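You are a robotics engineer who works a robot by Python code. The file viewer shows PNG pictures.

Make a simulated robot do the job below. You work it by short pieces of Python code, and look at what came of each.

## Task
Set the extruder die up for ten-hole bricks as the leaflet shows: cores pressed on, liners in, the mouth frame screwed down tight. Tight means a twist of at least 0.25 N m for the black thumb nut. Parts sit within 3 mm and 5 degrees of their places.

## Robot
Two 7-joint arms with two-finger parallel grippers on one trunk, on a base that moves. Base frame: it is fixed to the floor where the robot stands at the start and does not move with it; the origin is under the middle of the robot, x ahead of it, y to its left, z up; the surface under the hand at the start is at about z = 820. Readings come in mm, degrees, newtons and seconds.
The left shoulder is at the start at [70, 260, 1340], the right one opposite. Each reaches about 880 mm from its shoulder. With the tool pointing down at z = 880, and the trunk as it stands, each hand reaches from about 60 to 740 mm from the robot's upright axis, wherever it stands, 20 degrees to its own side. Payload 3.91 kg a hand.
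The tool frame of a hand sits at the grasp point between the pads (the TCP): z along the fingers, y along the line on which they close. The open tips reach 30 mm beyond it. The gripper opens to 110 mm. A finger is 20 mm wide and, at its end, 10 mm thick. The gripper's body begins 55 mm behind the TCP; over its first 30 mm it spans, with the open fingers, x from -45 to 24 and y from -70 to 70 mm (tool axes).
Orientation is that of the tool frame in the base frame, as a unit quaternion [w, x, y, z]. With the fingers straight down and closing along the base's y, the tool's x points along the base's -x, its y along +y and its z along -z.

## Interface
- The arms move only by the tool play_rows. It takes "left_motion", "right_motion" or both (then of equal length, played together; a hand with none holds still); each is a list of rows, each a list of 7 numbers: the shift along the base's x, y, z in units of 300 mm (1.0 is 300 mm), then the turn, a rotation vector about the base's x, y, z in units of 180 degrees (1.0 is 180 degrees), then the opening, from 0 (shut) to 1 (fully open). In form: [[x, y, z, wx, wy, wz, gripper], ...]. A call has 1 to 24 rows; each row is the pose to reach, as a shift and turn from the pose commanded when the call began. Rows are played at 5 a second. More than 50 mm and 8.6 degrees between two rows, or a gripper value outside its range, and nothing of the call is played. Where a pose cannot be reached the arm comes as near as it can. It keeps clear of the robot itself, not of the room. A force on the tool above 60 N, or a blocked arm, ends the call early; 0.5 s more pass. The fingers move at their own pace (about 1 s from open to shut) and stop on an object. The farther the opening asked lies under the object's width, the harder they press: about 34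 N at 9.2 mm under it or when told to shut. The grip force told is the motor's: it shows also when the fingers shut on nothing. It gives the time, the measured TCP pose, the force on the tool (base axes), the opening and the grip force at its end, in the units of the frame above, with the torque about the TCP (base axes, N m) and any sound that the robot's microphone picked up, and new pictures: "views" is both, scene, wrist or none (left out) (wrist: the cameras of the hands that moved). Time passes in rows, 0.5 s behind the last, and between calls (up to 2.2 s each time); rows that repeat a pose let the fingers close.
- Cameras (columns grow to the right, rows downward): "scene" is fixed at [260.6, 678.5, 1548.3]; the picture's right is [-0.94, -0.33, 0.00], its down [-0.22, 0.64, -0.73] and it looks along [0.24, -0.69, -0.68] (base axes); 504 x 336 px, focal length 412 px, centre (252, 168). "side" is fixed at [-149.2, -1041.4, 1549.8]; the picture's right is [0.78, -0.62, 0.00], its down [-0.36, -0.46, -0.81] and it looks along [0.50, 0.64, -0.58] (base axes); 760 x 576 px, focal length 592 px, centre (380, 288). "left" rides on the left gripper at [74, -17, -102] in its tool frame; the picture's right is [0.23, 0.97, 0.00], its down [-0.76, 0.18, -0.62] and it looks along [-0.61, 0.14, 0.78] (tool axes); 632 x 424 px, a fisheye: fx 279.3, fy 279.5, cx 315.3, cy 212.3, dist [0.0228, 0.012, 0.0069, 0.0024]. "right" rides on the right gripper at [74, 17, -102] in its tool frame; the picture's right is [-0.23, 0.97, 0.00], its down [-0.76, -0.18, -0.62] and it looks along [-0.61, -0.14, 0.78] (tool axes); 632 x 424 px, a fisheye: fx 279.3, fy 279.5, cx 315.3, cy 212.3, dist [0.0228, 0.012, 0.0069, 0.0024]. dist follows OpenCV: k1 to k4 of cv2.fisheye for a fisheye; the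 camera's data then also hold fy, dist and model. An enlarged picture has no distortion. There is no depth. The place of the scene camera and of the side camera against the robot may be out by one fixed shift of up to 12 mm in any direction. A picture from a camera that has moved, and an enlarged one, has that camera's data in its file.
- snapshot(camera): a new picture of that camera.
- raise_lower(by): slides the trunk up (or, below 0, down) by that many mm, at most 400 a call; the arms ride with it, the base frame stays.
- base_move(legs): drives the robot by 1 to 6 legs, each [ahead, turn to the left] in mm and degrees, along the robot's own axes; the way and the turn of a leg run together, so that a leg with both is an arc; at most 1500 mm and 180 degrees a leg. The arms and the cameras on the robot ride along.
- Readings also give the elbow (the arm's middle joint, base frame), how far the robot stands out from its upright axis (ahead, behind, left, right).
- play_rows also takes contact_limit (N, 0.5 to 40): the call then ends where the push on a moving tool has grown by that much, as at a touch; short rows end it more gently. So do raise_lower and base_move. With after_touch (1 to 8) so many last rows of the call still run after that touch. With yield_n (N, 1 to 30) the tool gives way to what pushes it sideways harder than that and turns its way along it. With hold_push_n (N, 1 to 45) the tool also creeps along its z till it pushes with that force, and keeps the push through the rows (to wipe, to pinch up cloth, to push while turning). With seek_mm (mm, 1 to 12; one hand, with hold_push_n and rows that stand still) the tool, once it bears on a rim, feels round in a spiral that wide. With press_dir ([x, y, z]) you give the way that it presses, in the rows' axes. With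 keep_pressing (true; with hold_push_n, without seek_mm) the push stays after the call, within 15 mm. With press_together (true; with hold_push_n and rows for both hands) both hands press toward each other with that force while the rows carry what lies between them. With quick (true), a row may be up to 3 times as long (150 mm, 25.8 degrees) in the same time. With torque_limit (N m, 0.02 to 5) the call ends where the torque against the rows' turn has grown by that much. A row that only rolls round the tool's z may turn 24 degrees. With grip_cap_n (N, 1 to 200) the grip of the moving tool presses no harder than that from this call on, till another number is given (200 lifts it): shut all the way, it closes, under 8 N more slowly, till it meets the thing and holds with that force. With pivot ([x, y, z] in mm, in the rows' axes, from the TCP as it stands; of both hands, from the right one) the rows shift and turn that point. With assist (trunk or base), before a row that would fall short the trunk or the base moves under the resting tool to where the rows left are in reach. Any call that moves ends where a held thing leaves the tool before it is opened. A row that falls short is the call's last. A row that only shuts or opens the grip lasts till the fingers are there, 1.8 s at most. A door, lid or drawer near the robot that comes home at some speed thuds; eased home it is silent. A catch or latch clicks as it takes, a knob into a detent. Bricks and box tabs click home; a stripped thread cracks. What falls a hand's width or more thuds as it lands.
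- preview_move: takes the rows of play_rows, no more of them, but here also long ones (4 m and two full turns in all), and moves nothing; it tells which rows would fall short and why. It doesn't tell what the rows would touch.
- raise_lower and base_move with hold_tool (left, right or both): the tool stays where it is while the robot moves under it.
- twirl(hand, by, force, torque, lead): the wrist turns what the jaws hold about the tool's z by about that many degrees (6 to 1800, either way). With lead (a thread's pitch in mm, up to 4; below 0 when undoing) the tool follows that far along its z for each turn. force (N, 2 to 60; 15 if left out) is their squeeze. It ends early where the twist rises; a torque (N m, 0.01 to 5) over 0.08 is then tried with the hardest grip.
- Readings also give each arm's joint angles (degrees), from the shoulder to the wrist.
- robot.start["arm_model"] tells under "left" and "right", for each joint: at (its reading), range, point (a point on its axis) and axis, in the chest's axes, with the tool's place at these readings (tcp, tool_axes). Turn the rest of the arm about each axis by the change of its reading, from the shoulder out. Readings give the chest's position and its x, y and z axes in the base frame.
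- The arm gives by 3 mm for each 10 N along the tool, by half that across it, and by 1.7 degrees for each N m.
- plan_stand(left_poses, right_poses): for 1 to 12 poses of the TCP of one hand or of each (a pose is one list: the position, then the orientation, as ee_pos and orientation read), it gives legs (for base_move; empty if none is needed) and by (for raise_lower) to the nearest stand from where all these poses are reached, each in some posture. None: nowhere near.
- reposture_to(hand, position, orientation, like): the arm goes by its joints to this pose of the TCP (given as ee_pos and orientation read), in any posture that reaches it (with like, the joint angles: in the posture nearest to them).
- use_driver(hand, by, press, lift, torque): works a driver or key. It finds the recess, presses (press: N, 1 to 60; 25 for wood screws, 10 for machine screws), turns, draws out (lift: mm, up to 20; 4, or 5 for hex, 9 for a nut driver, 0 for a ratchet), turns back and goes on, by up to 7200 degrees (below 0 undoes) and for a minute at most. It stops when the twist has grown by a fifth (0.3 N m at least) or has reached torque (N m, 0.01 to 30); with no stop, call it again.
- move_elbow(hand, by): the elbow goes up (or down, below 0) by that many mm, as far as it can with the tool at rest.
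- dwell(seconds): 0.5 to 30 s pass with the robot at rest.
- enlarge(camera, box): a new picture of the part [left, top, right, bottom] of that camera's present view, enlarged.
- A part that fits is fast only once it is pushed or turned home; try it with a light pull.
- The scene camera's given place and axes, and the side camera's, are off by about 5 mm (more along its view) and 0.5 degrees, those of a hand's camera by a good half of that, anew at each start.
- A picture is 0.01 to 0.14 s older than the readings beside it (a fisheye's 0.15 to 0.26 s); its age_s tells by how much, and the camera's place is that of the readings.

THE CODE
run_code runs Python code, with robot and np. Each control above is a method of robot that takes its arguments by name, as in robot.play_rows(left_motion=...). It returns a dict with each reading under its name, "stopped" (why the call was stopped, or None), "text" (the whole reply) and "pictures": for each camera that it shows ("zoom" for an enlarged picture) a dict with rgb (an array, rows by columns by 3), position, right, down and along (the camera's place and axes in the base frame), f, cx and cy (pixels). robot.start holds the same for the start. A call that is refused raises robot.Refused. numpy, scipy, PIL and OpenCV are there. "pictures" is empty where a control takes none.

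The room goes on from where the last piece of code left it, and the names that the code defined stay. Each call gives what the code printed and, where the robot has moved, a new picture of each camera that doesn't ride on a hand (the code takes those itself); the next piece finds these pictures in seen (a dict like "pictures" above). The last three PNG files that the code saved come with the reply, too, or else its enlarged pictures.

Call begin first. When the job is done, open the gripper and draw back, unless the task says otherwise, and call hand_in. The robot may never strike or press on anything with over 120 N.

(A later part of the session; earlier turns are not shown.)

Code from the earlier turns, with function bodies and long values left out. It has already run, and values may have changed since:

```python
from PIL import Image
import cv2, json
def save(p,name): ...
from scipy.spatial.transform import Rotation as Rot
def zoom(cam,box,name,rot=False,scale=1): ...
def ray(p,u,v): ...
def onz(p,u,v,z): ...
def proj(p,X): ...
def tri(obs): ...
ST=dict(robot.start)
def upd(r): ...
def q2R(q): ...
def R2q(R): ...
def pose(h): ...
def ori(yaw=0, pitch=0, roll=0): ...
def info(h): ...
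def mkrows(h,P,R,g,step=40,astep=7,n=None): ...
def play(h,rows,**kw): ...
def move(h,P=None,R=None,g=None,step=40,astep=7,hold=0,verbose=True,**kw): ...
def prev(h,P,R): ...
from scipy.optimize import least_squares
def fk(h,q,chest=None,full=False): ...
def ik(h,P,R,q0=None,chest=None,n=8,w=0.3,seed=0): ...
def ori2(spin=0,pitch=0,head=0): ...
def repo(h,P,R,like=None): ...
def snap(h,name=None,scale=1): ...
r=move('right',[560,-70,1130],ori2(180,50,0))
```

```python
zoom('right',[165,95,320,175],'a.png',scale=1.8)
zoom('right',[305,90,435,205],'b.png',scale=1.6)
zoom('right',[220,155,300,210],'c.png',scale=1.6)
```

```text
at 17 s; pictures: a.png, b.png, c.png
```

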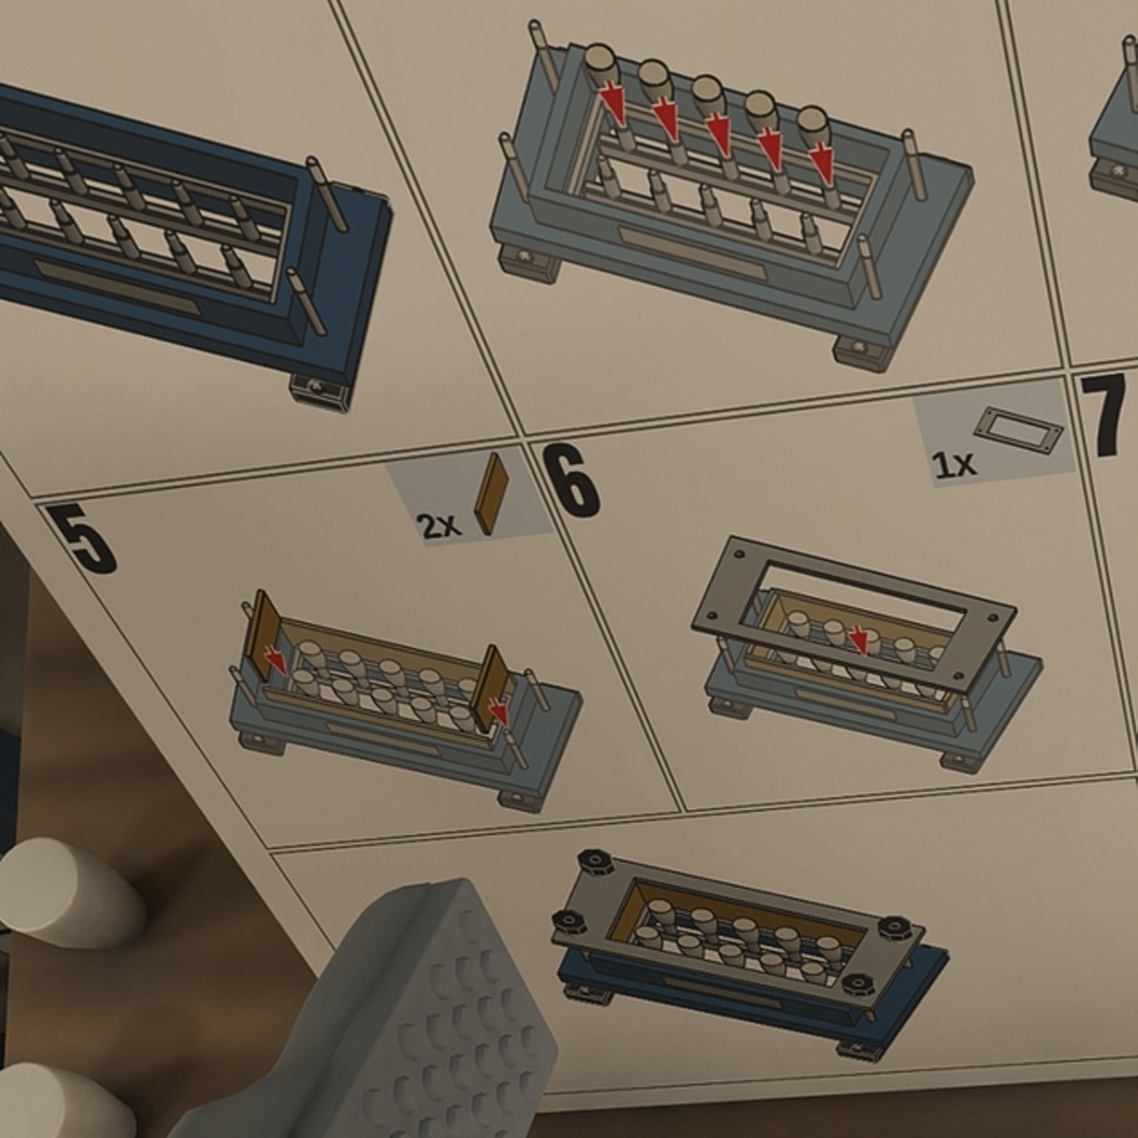

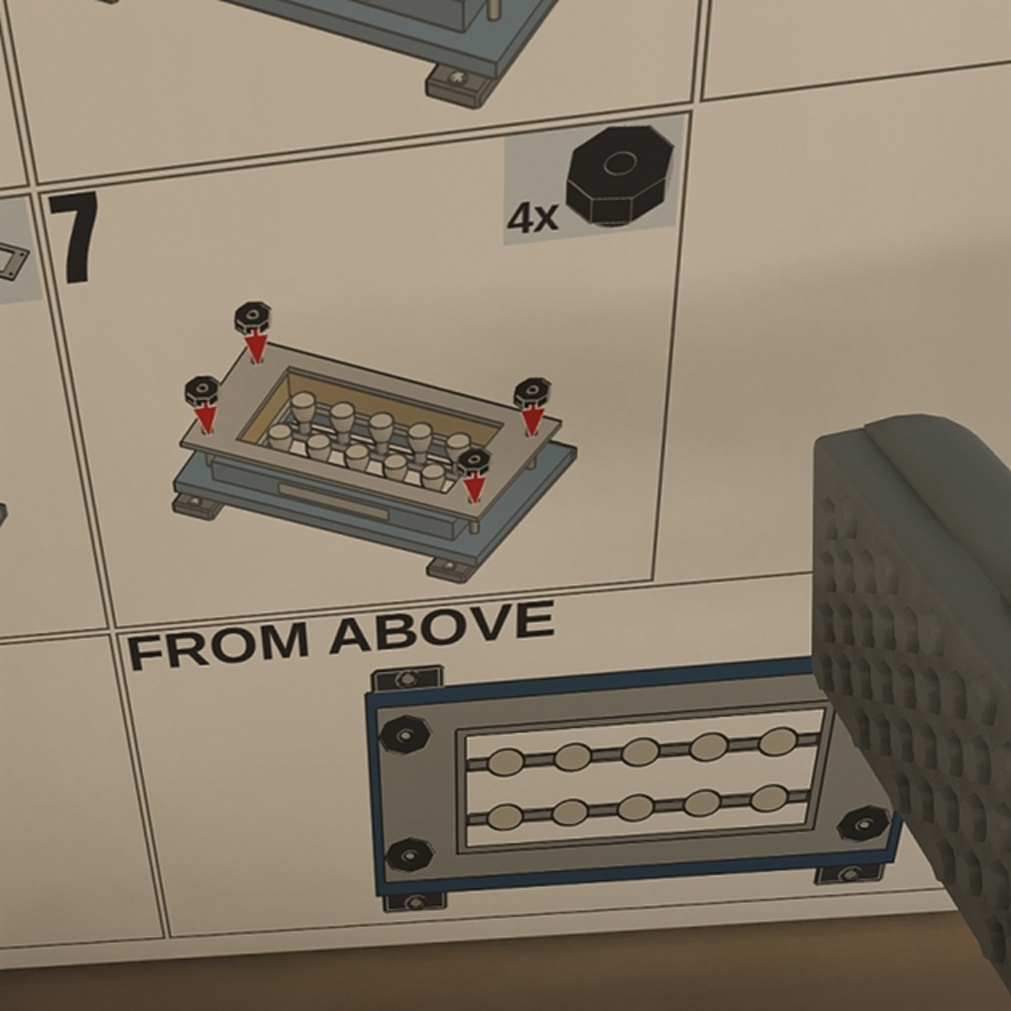

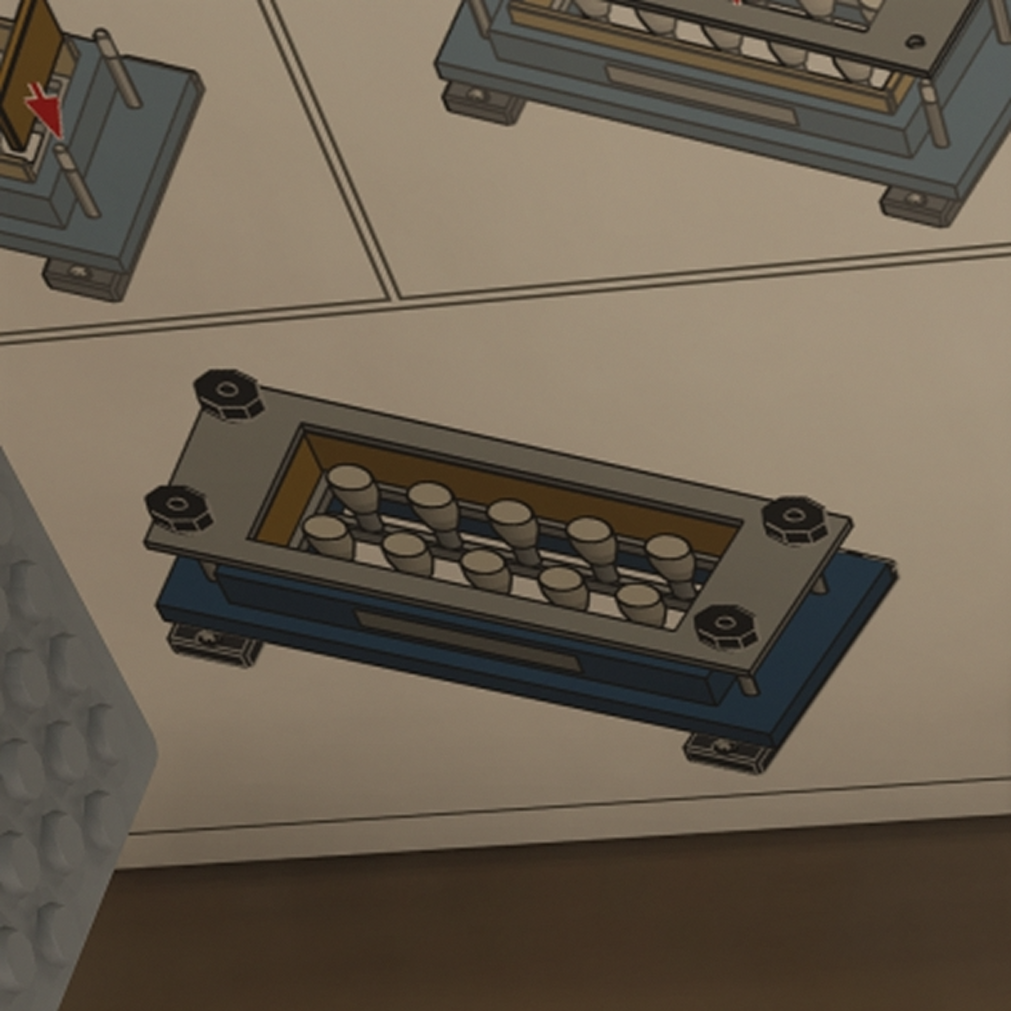

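```python
r=move('right',[400,-340,1100],ori(180))
VIEWS=[]
def zoomat(h,X,half,name=None,scale=1,p0=None):
    # enlarged picture about world point X, half = half box size in px
    if p0 is None: p0=camnow(h)
    u,v=proj(p0,X)
    box=[max(0,u-half),max(0,v-half),min(632,u+half),min(424,v+half)]
    r=robot.enlarge(camera=h,box=[int(round(b)) for b in box]); p=dict(r['pictures']['zoom'])
    p['tcp']=pose(h); p['hand']=h
    if name: show(p,name,scale)
    return p
def show(p,name,scale=1,marks=None):
    im=np.asarray(p['rgb']).astype('uint8').copy()
    if scale!=1: im=cv2.resize(im,None,fx=scale,fy=scale,interpolation=cv2.INTER_CUBIC)
    if marks is not None:
        for u,v in np.atleast_2d(marks):
            cv2.drawMarker(im,(int(round((u+.5)*scale-.5)),int(round((v+.5)*scale-.5))),(255,0,0),cv2.MARKER_CROSS,9,1)
    Image.fromarray(im).save(name)
def camnow(h):
    p=dict(robot.snapshot(camera=h)['pictures'][h]); p['tcp']=pose(h); p['hand']=h; return p
p=camnow('right'); show(p,'a.png',1.5)
P,R=pose('right'); print(R.inv().apply(p['position']-P),R.inv().apply([p['right'],p['down'],p['along']]))
z=zoomat('right',[420,-340,900],110,'b.png',1.6,p); print({k:v for k,v in z.items() if k!='rgb'})
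```

```text
right p=[ 402.  -338.7 1097.1] ypr=[180.0,0.2,0.1] F=[0.5, 1.1, -0.1] T=[-0.06, -0.01, -0.01] w=110.0 gf=0.0 stop=None t=19.4
[  74.09   16.61 -103.76] [[-0.23  0.97  0.  ]
 [-0.76 -0.18 -0.62]
 [-0.61 -0.15  0.78]]
{'position': array([ 476.5, -355.1, 1200.6]), 'right': array([-0.23, -0.97,  0.  ]), 'down': array([-0.76,  0.18,  0.63]), 'along': array([-0.61,  0.14, -0.78]), 'f': 621.5, 'cx': 323.3, 'cy': 650.6, 'age_s': 0.25, 'tcp': (array([ 402. , -338.7, 1097.1]), Rotation.from_matrix(array([[ 1.,  0., -0.],
                            [-0., -1., -0.],
                            [-0.,  0., -1.]]))), 'hand': 'right'}
at 19 s; pictures: scene, side, a.png, b.png
```

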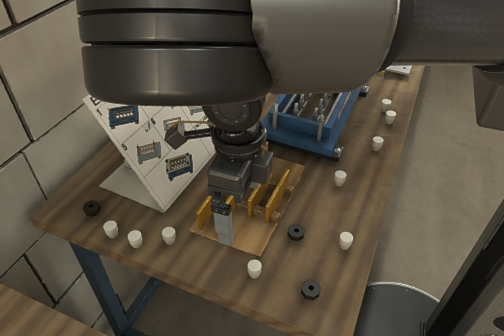

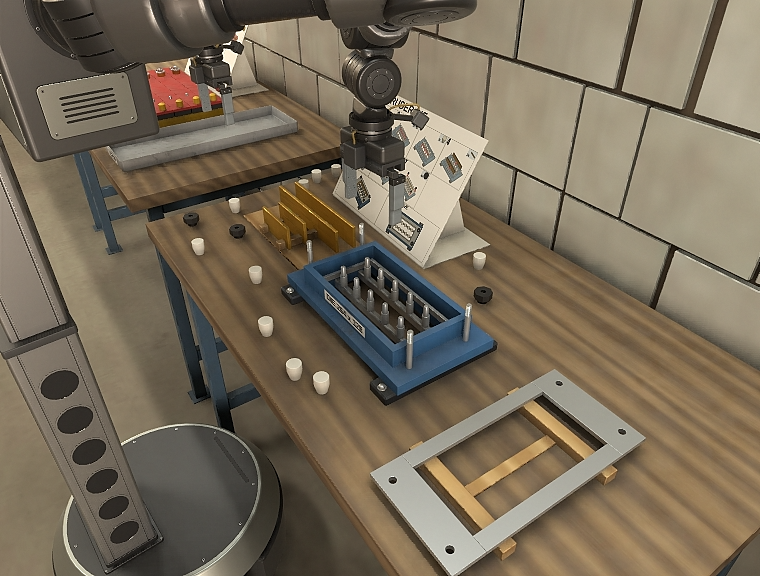

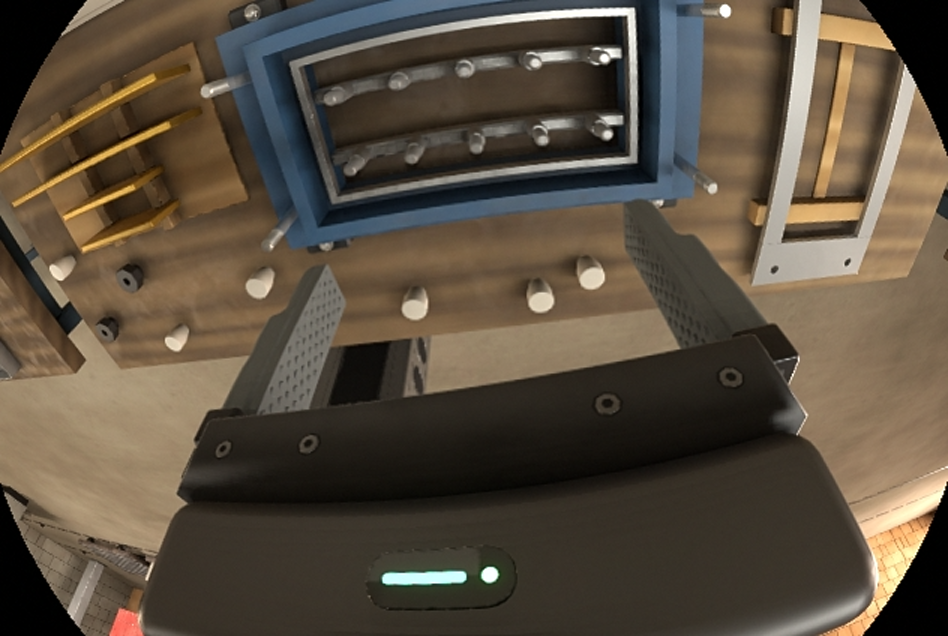

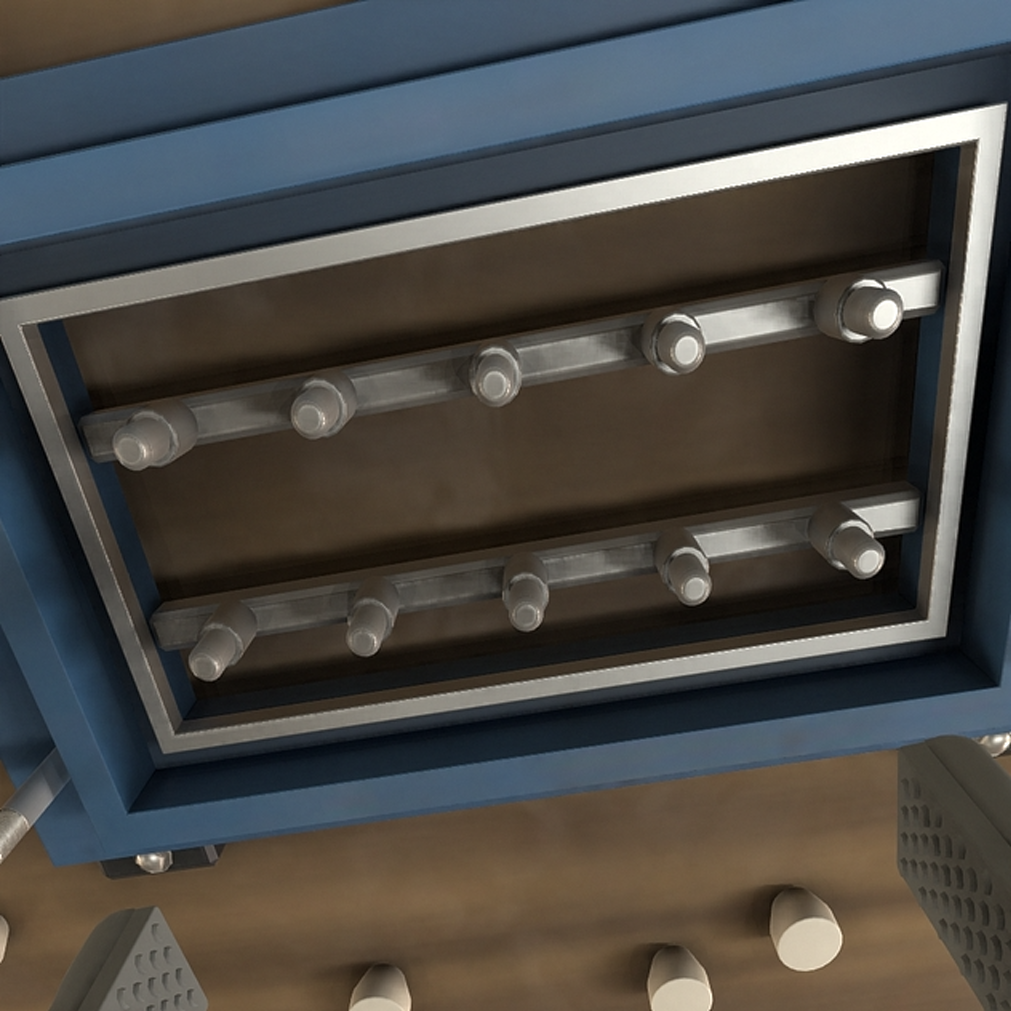

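```python
def settle(t=0.5):
    return upd(robot.dwell(seconds=t))
r=robot.snapshot(camera='right'); print(r.keys())
DC=np.array([420,-340,890.])
def survey(h,yaw,z,off=110,X=DC,half=150,tilt=0):
    R=ori(yaw); cam=np.array([74,17 if h=='right' else -17,-102.])
    # put camera 'off' mm outward of the target
    xo=R.apply([1,0,0]); P=np.array([X[0],X[1],0])+xo*off-R.apply(cam); P[2]=z
    r=move(h,P,R,verbose=False); settle(); print(info(h),ST[h+'_joint angles'])
    p0=camnow(h); z=zoomat(h,X,half,p0=p0); z['full']=p0; return z
for yaw,zz,off in [(180,1120,100),(180,1030,70),(135,1100,100),(90,1120,130),(225,1100,100),(270,1120,130)]:
    VIEWS.append(survey('right',yaw,zz,off))
def tile(ims,name,cols=3,scale=1):
    ims=[np.asarray(i).astype('uint8') for i in ims]; H=max(i.shape[0] for i in ims); W=max(i.shape[1] for i in ims)
    rows=(len(ims)+cols-1)//cols; o=np.zeros((rows*H,cols*W,3),'uint8')
    for k,i in enumerate(ims): o[k//cols*H:k//cols*H+i.shape[0],k%cols*W:k%cols*W+i.shape[1]]=i
    if scale!=1: o=cv2.resize(o,None,fx=scale,fy=scale,interpolation=cv2.INTER_CUBIC)
    Image.fromarray(o).save(name)
tile([v['rgb'] for v in VIEWS],'a.png')
```

```text
dict_keys(['stopped', 'text', 'taken', 'pictures'])
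right p=[ 445.3 -320.  1120.2] ypr=[-180.0,0.1,0.0] F=[-1.1, 0.9, -0.2] T=[0.03, -0.01, -0.08] w=110.0 gf=0.1 stop=None t=21.5 [108.1, 45.9, -120.9, 120.7, -68.7, 2.1, -18.2]
right p=[ 417.6 -324.7 1032.1] ypr=[179.9,-0.2,-0.1] F=[-0.1, -0.9, 1.0] T=[-0.02, 0.0, -0.03] w=110.0 gf=0.0 stop=None t=23.2 [96.2, 46.6, -124.4, 120.0, -61.4, -10.8, -20.5]
right p=[ 449.6 -346.6 1098.5] ypr=[135.3,0.1,-0.1] F=[0.1, -0.7, 0.6] T=[0.0, 0.03, -0.02] w=110.0 gf=0.2 stop=None t=25.4 [104.4, 49.6, -120.1, 117.2, -68.9, -0.1, 19.8]
right p=[ 437.2 -394.7 1120.3] ypr=[89.8,-0.2,0.2] F=[-0.1, 0.5, 0.0] T=[0.03, -0.01, 0.0] w=110.0 gf=0.0 stop=None t=27.8 [106.7, 57.6, -118.2, 117.9, -73.7, 1.4, 58.4]
right p=[ 426.  -308.9 1099.6] ypr=[-135.0,0.2,-0.2] F=[0.2, 0.8, -0.4] T=[-0.01, 0.0, -0.03] w=110.0 gf=0.1 stop=None t=32.8 [106.1, 45.3, -121.8, 124.3, -67.1, -1.4, -59.5]
right p=[ 403.2 -284.7 1120.6] ypr=[-89.8,-0.1,0.2] F=[0.3, -0.1, -0.6] T=[-0.01, 0.01, -0.01] w=110.0 gf=0.0 stop=None t=35.2 [108.6, 42.6, -120.2, 131.4, -68.1, -1.1, -95.2]
at 35 s; pictures: scene, side, a.png
```

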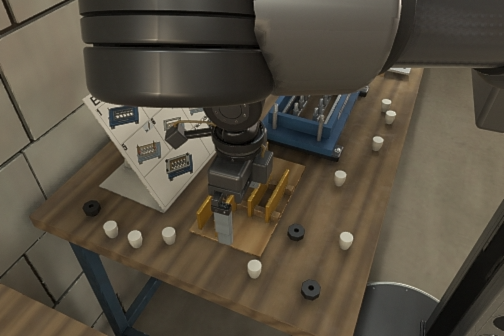

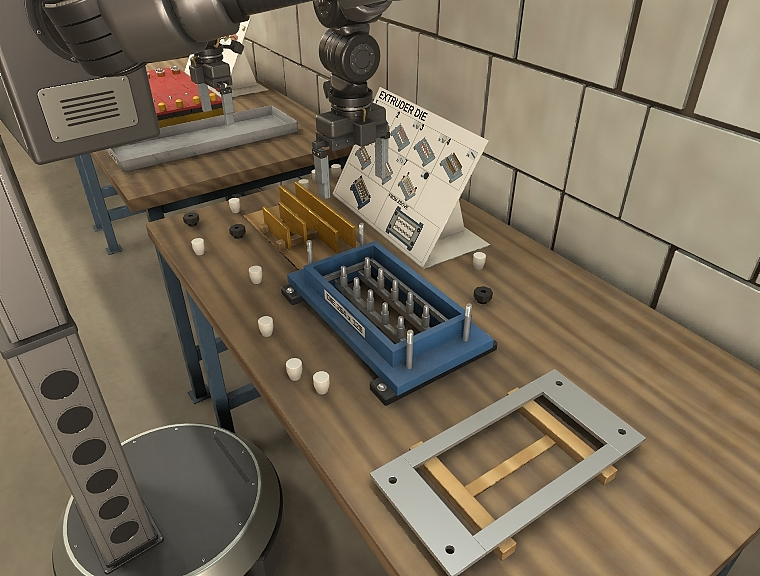

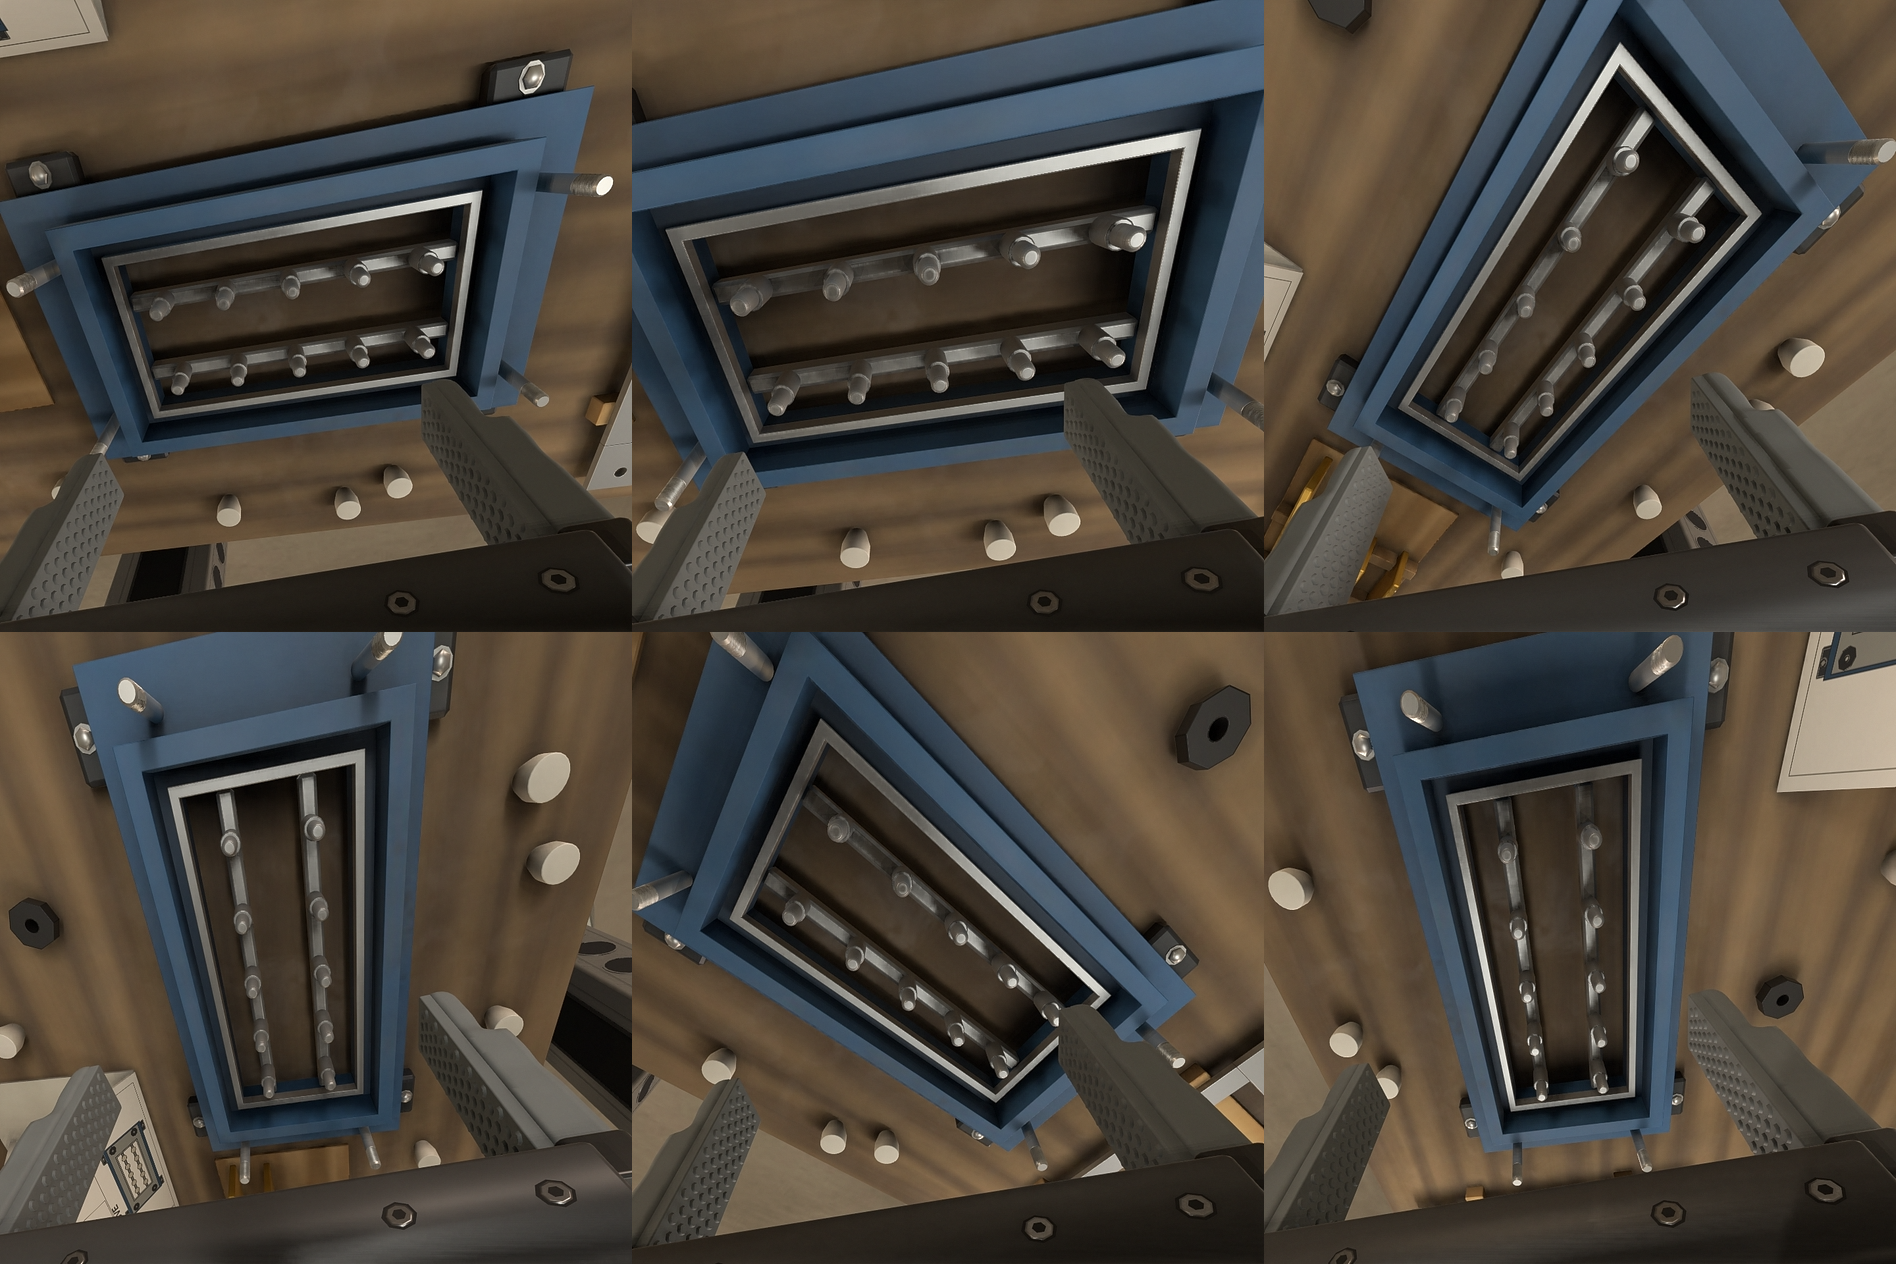

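```python
from scipy.ndimage import map_coordinates, gaussian_filter
CAL={'right':np.zeros(6),'left':np.zeros(6)}
def corr(p,cal=None,dv=None):
    c=CAL[p['hand']] if cal is None else cal
    if dv is not None: c=c+dv
    M=np.array([p['right'],p['down'],p['along']]).T
    U,_,Vt=np.linalg.svd(M); M=U@Vt
    q=dict(p); q['position']=np.array(p['position'])+M@c[:3]
    M2=M@Rot.from_rotvec(np.radians(c[3:])).as_matrix()
    q['right'],q['down'],q['along']=M2.T; return q
picks=[[(102,258),(485,191),(457,378),(155,420)],[(34,230),(569,128),(514,389),(121,445)],[(135,407),(356,43),(498,214),(255,481)],[(238,477),(167,156),(365,117),(364,463)],[(188,86),(478,364),(366,469),(98,286)],[(377,127),(371,465),(246,479),(183,163)]]
for k in range(4): print(tri([(VIEWS[i],*picks[i][k]) for i in range(6)]))
def dieW(d,loc):
    loc=np.atleast_2d(np.array(loc,float)); c,s=np.cos(np.radians(d[2])),np.sin(np.radians(d[2]))
    o=np.stack([d[0]+c*loc[:,0]-s*loc[:,1],d[1]+s*loc[:,0]+c*loc[:,1],loc[:,2]],1); return o if len(o)>1 else o[0]
def rect(a,b,z): return np.array([[a,b,z],[a,-b,z],[-a,-b,z],[-a,b,z]])
def res(x):
    o=[]
    for i in range(6):
        o.append((proj(corr(VIEWS[i],x[6:12]),dieW(x[:3],rect(*x[3:6])))-np.array(picks[i])).ravel())
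    return np.r_[np.concatenate(o),x[6:9]/3*.5,x[9:12]/.3*.5]
o=least_squares(res,np.r_[420,-340,-4,60,125,870,np.zeros(6)]); print(o.x,np.std(o.fun)); X0=o.x
```

```text
(array([ 496.6 , -216.5 ,  870.03]), array([0.45, 1.28, 1.53, 1.05, 0.79, 0.61]))
(array([ 475.22, -477.5 ,  872.34]), array([1.28, 0.84, 1.04, 0.64, 0.85, 0.07]))
(array([ 349.95, -467.36,  871.97]), array([2.23, 0.98, 1.32, 0.25, 2.61, 1.1 ]))
(array([ 371.48, -207.19,  873.91]), array([1.4 , 2.02, 2.88, 0.65, 1.07, 0.36]))
[ 423.48 -342.23   -4.39   63.59  132.25  866.76    0.22   -4.19   -0.27   -0.36    0.05   -0.25] 1.1869016633509013
at 35 s; pictures: none, as the robot has not moved
```

```python
CAL['right']=X0[6:12].copy()
V=[corr(v) for v in VIEWS]
def toDie(d,X):
    X=np.array(X,float); c,s=np.cos(np.radians(d[2])),np.sin(np.radians(d[2])); x,y=X[...,0]-d[0],X[...,1]-d[1]
    return np.stack([c*x+s*y,-s*x+c*y,X[...,2]],-1)
for ob in [[(0,47,231),(5,429,66)],[(0,546,138),(3,114,113)],[(0,76,255),(5,403,101)],[(0,517,169),(3,143,140),(5,384,492)],[(0,142,440),(5,156,149)],
           [(0,604,185),(3,127,58),(4,546,427)],[(0,13,289),(3,245,548),(5,408,15)],[(0,543,401),(4,410,534),(5,253,550)],[(2,230,548),(3,377,533),(5,148,69)]]:
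    X,e=tri([(V[i],u,v) for i,u,v in ob]); print(toDie(X0,X),e)
def edgepts(p,A,B,n=30,rng=4,sig=0.8,t0=.08,t1=.92,minc=4,sign=0):
    # returns list of (t,u,v) subpixel edge points near the projection of A-B
    if '_g' not in p: p['_g']=gaussian_filter(np.asarray(p['rgb']).astype(float),(sig,sig,0))
    g=p['_g']; H,W=g.shape[:2]; out=[]
    for t in np.linspace(t0,t1,n):
        a=proj(p,A+(B-A)*t); b=proj(p,A+(B-A)*(t+1e-3)); d=(b-a)/np.linalg.norm(b-a); nrm=np.array([-d[1],d[0]])
        if not(8<a[0]<W-8 and 8<a[1]<H-8): continue
        s=np.arange(-rng-1,rng+1.01,.25)
        pr=0
        for k in (-2,-1,0,1,2):
            xy=a[None]+s[:,None]*nrm+k*d
            pr=pr+np.stack([map_coordinates(g[...,c],[xy[:,1],xy[:,0]],order=1) for c in range(3)],1)/5
        gr=np.gradient(pr,.25,axis=0); m=np.linalg.norm(gr,axis=1) if sign==0 else sign*gr.sum(1)/1.73
        m=gaussian_filter(m,2); i=np.argmax(m[4:-4])+4
        if m[i]<minc or i<=4 or i>=len(s)-5: continue
        ds=.25*.5*(m[i-1]-m[i+1])/(m[i-1]-2*m[i]+m[i+1]-1e-9)
        out.append(a+(s[i]+ds)*nrm)
    return np.array(out).reshape(-1,2)
def linedist(p,A,B,pts):
    a,b=proj(p,A),proj(p,B); d=(b-a)/np.linalg.norm(b-a); return (pts-a)@np.array([-d[1],d[0]])
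```

```text
[ 85.93 154.33 888.81] [0.05 0.05]
[  85.44 -155.83  886.51] [0.07 0.07]
[ 71.16 140.98 891.42] [0.96 0.96]
[  71.36 -140.67  897.04] [3.89 1.1  3.17]
[-73.5  141.73 888.28] [1.03 1.03]
[  63.   -170.93  927.16] [1.04 0.79 1.53]
[ 62.14 170.49 931.43] [0.5  0.47 0.2 ]
[ -62.19 -169.69  931.43] [0.15 0.61 0.57]
[-63.13 170.48 927.23] [2.32 2.92 1.24]
at 35 s; pictures: none, as the robot has not moved
```

```python
def die_edges(x):
    # x: cx,cy,yaw, ra,rb,rz, rw, wa,wb,wz, ww
    E=[]
    for a,b,z in [(x[3],x[4],x[5]),(x[3]-x[6],x[4]-x[6],x[5]),(x[7],x[8],x[9]),(x[7]+x[10],x[8]+x[10],x[9])]:
        c=dieW(x[:3],rect(a,b,z))
        E+=[(c[k],c[(k+1)%4]) for k in range(4)]
    return E
x=np.r_[X0[:6],5,72,141,889,14]; cal=X0[6:12].copy(); dv=np.zeros((6,6))
for it,rng in enumerate([4,2.5,2]):
    OBS=[]
    for i in range(6):
        p=corr(VIEWS[i],cal,dv[i])
        for k,(A,B) in enumerate(die_edges(x)):
            pts=edgepts(p,A,B,n=16,rng=rng,minc=3)
            if len(pts)>5: OBS.append((i,k,pts))
    def res(y):
        E=die_edges(y[:11]); D=y[17:].reshape(6,6); ps=[corr(VIEWS[i],y[11:17],D[i]) for i in range(6)]
        o=[linedist(ps[i],*E[k],pts)*.5 for i,k,pts in OBS]
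        return np.r_[np.concatenate(o),y[11:14]/3,y[14:17]/.3,(D[:,:3]/.3).ravel(),(D[:,3:]/.08).ravel()]
    o=least_squares(res,np.r_[x,cal,dv.ravel()],loss='soft_l1',f_scale=.3 if False else .5)
    x=o.x[:11];cal=o.x[11:17];dv=o.x[17:].reshape(6,6)
    print(x,cal,np.median(np.abs(o.fun[:-42]))*2)
print(dv)
DIE=x.copy(); CAL['right']=cal.copy(); DV=dv.copy()
def overlay(p,edges=(),marks=(),scale=2,circles=()):
    im=cv2.resize(np.asarray(p['rgb']).astype('uint8'),None,fx=scale,fy=scale,interpolation=cv2.INTER_CUBIC)
    f=lambda a:tuple(int(round(((c+.5)*scale-.5)*16)) for c in a)
    for A,B in edges:
        for t in np.linspace(0,1,15): cv2.circle(im,f(proj(p,A+(B-A)*t)),16,(255,0,0),-1,cv2.LINE_AA,4)
    for X in marks: cv2.circle(im,f(proj(p,X)),20,(0,255,0),-1,cv2.LINE_AA,4)
    for X,r in circles:
        for t in np.linspace(0,2*np.pi,16,endpoint=False): cv2.circle(im,f(proj(p,np.array(X)+r*np.array([np.cos(t),np.sin(t),0]))),12,(255,0,0),-1,cv2.LINE_AA,4)
    return im
Image.fromarray(overlay(corr(VIEWS[1],None,DV[1]),die_edges(DIE))).save('a.png')
Image.fromarray(overlay(corr(VIEWS[3],None,DV[3]),die_edges(DIE))).save('b.png')
```

```text
[ 423.25 -342.29   -4.61   63.33  131.39  870.35    6.19   72.6   140.63  894.23   13.23] [-1.08 -0.93 -0.49 -0.1   0.21  0.11] 0.16729984125872166
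[ 423.22 -342.29   -4.61   63.35  131.26  870.47    6.26   72.56  140.45  894.68   13.2 ] [-0.85 -1.08 -0.57 -0.15  0.18  0.1 ] 0.14041445991016194
[ 423.21 -342.29   -4.6    63.35  131.25  870.53    6.26   72.54  140.43  894.76   13.19] [-0.85 -1.09 -0.59 -0.16  0.18  0.1 ] 0.13998952410753712
[[ 0.04 -0.07  0.1   0.01  0.02  0.01]
 [-0.14 -0.27 -0.04  0.09 -0.02 -0.06]
 [ 0.15  0.75 -0.35 -0.14  0.05  0.03]
 [-0.05  0.01  0.02  0.01 -0.02 -0.01]
 [-0.01  0.02  0.59 -0.04  0.    0.  ]
 [ 0.01  0.01 -0.09 -0.   -0.01  0.02]]
at 35 s; pictures: a.png, b.png
```

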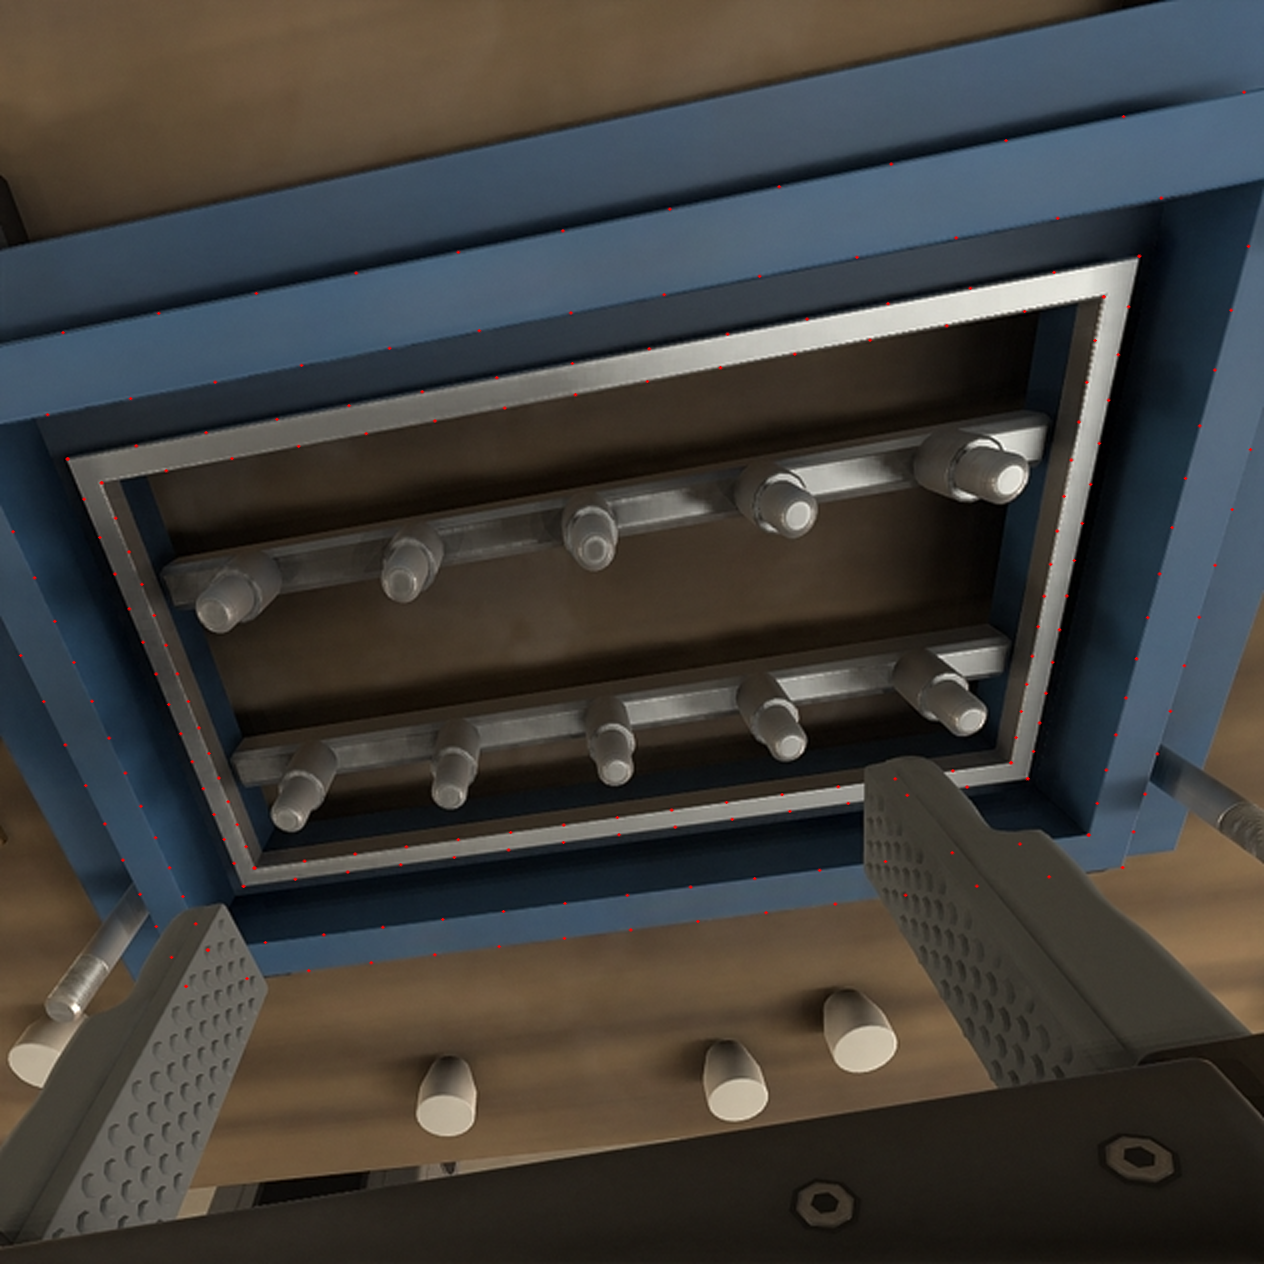

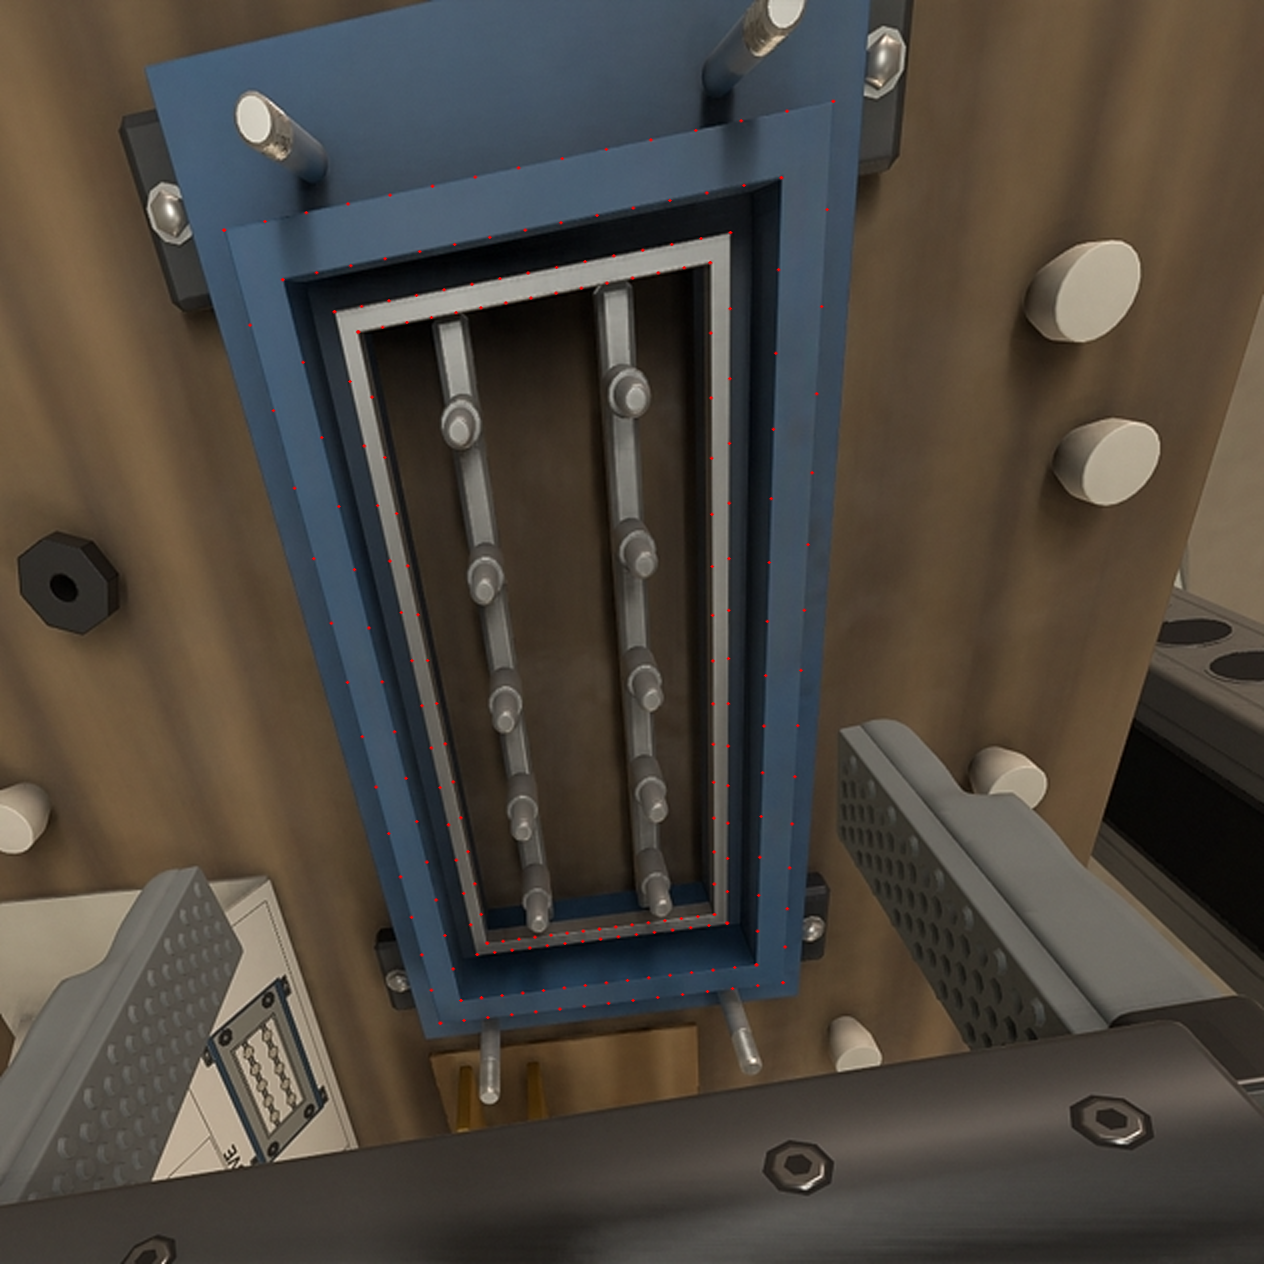

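```python
V=[corr(v,None,DV[i]) for i,v in enumerate(VIEWS)]
h2=lambda a:((a[0]+.5)/2-.5,(a[1]+.5)/2-.5)
f1=[(216,613),(402,582),(594,550),(797,515),(1010,478)]; n1=[(289,817),(450,794),(616,770),(790,745),(968,720)]
f3=[(458,429),(483,588),(505,719),(522,828),(537,923)][::-1]; n3=[(633,398),(644,564),(651,699),(657,811),(661,905)][::-1]
for a,b in zip(f1+n1,f3+n3):
    X,e=tri([(V[1],*h2(a)),(V[3],*h2(b))]); print(toDie(DIE,X),e)
for ob in [[(0,604,185),(3,127,58),(4,546,427)],[(0,13,289),(3,245,548),(5,408,15)],[(0,543,401),(4,410,534),(5,253,550)],[(2,230,548),(3,377,533),(5,148,69)]]:
    X,e=tri([(V[i],u,v) for i,u,v in ob]); print('stud',toDie(DIE,X),e)
for a,b in [((863,1048),(1097,290)),((737,1096),(1115,462))]:
    print('core',tri([(V[1],*h2(a)),(V[3],*h2(b))]))
print('nut',tri([(V[3],*h2((63,586))),(V[4],586,97),(V[5],517,367)]))
zoom('side',[250,305,345,400],'a.png',scale=1.3)
zoom('side',[455,240,515,310],'b.png',scale=1.3)
zoom('side',[300,230,480,380],'c.png',scale=1.5)
```

```text
[ 28.09  95.21 902.25] [0.16 0.16]
[ 27.85  47.61 900.24] [0.37 0.37]
[ 27.65  -0.1  899.99] [0.27 0.27]
[ 27.91 -48.38 900.65] [0.23 0.23]
[ 27.93 -96.37 901.36] [0.14 0.14]
[-28.32  95.7  900.08] [0.3 0.3]
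[-28.33  47.68 900.99] [0.09 0.09]
[-28.2   -0.06 901.33] [0.12 0.12]
[-28.06 -48.05 901.93] [0.2 0.2]
[-27.86 -95.84 901.59] [0.37 0.37]
stud [  62.36 -168.97  933.28] [1.06 0.47 1.18]
stud [ 61.81 168.93 935.37] [0.2  0.26 0.12]
stud [ -61.89 -168.38  935.7 ] [0.51 0.42 0.14]
stud [-62.41 168.7  932.81] [1.71 2.12 1.34]
core (array([ 223.99, -423.88,  847.75]), array([0.26, 0.26]))
core (array([ 207.81, -367.92,  847.77]), array([0.49, 0.49]))
nut (array([ 621.69, -420.26,  841.01]), array([0.44, 0.41, 0.59]))
at 35 s; pictures: a.png, b.png, c.png
```

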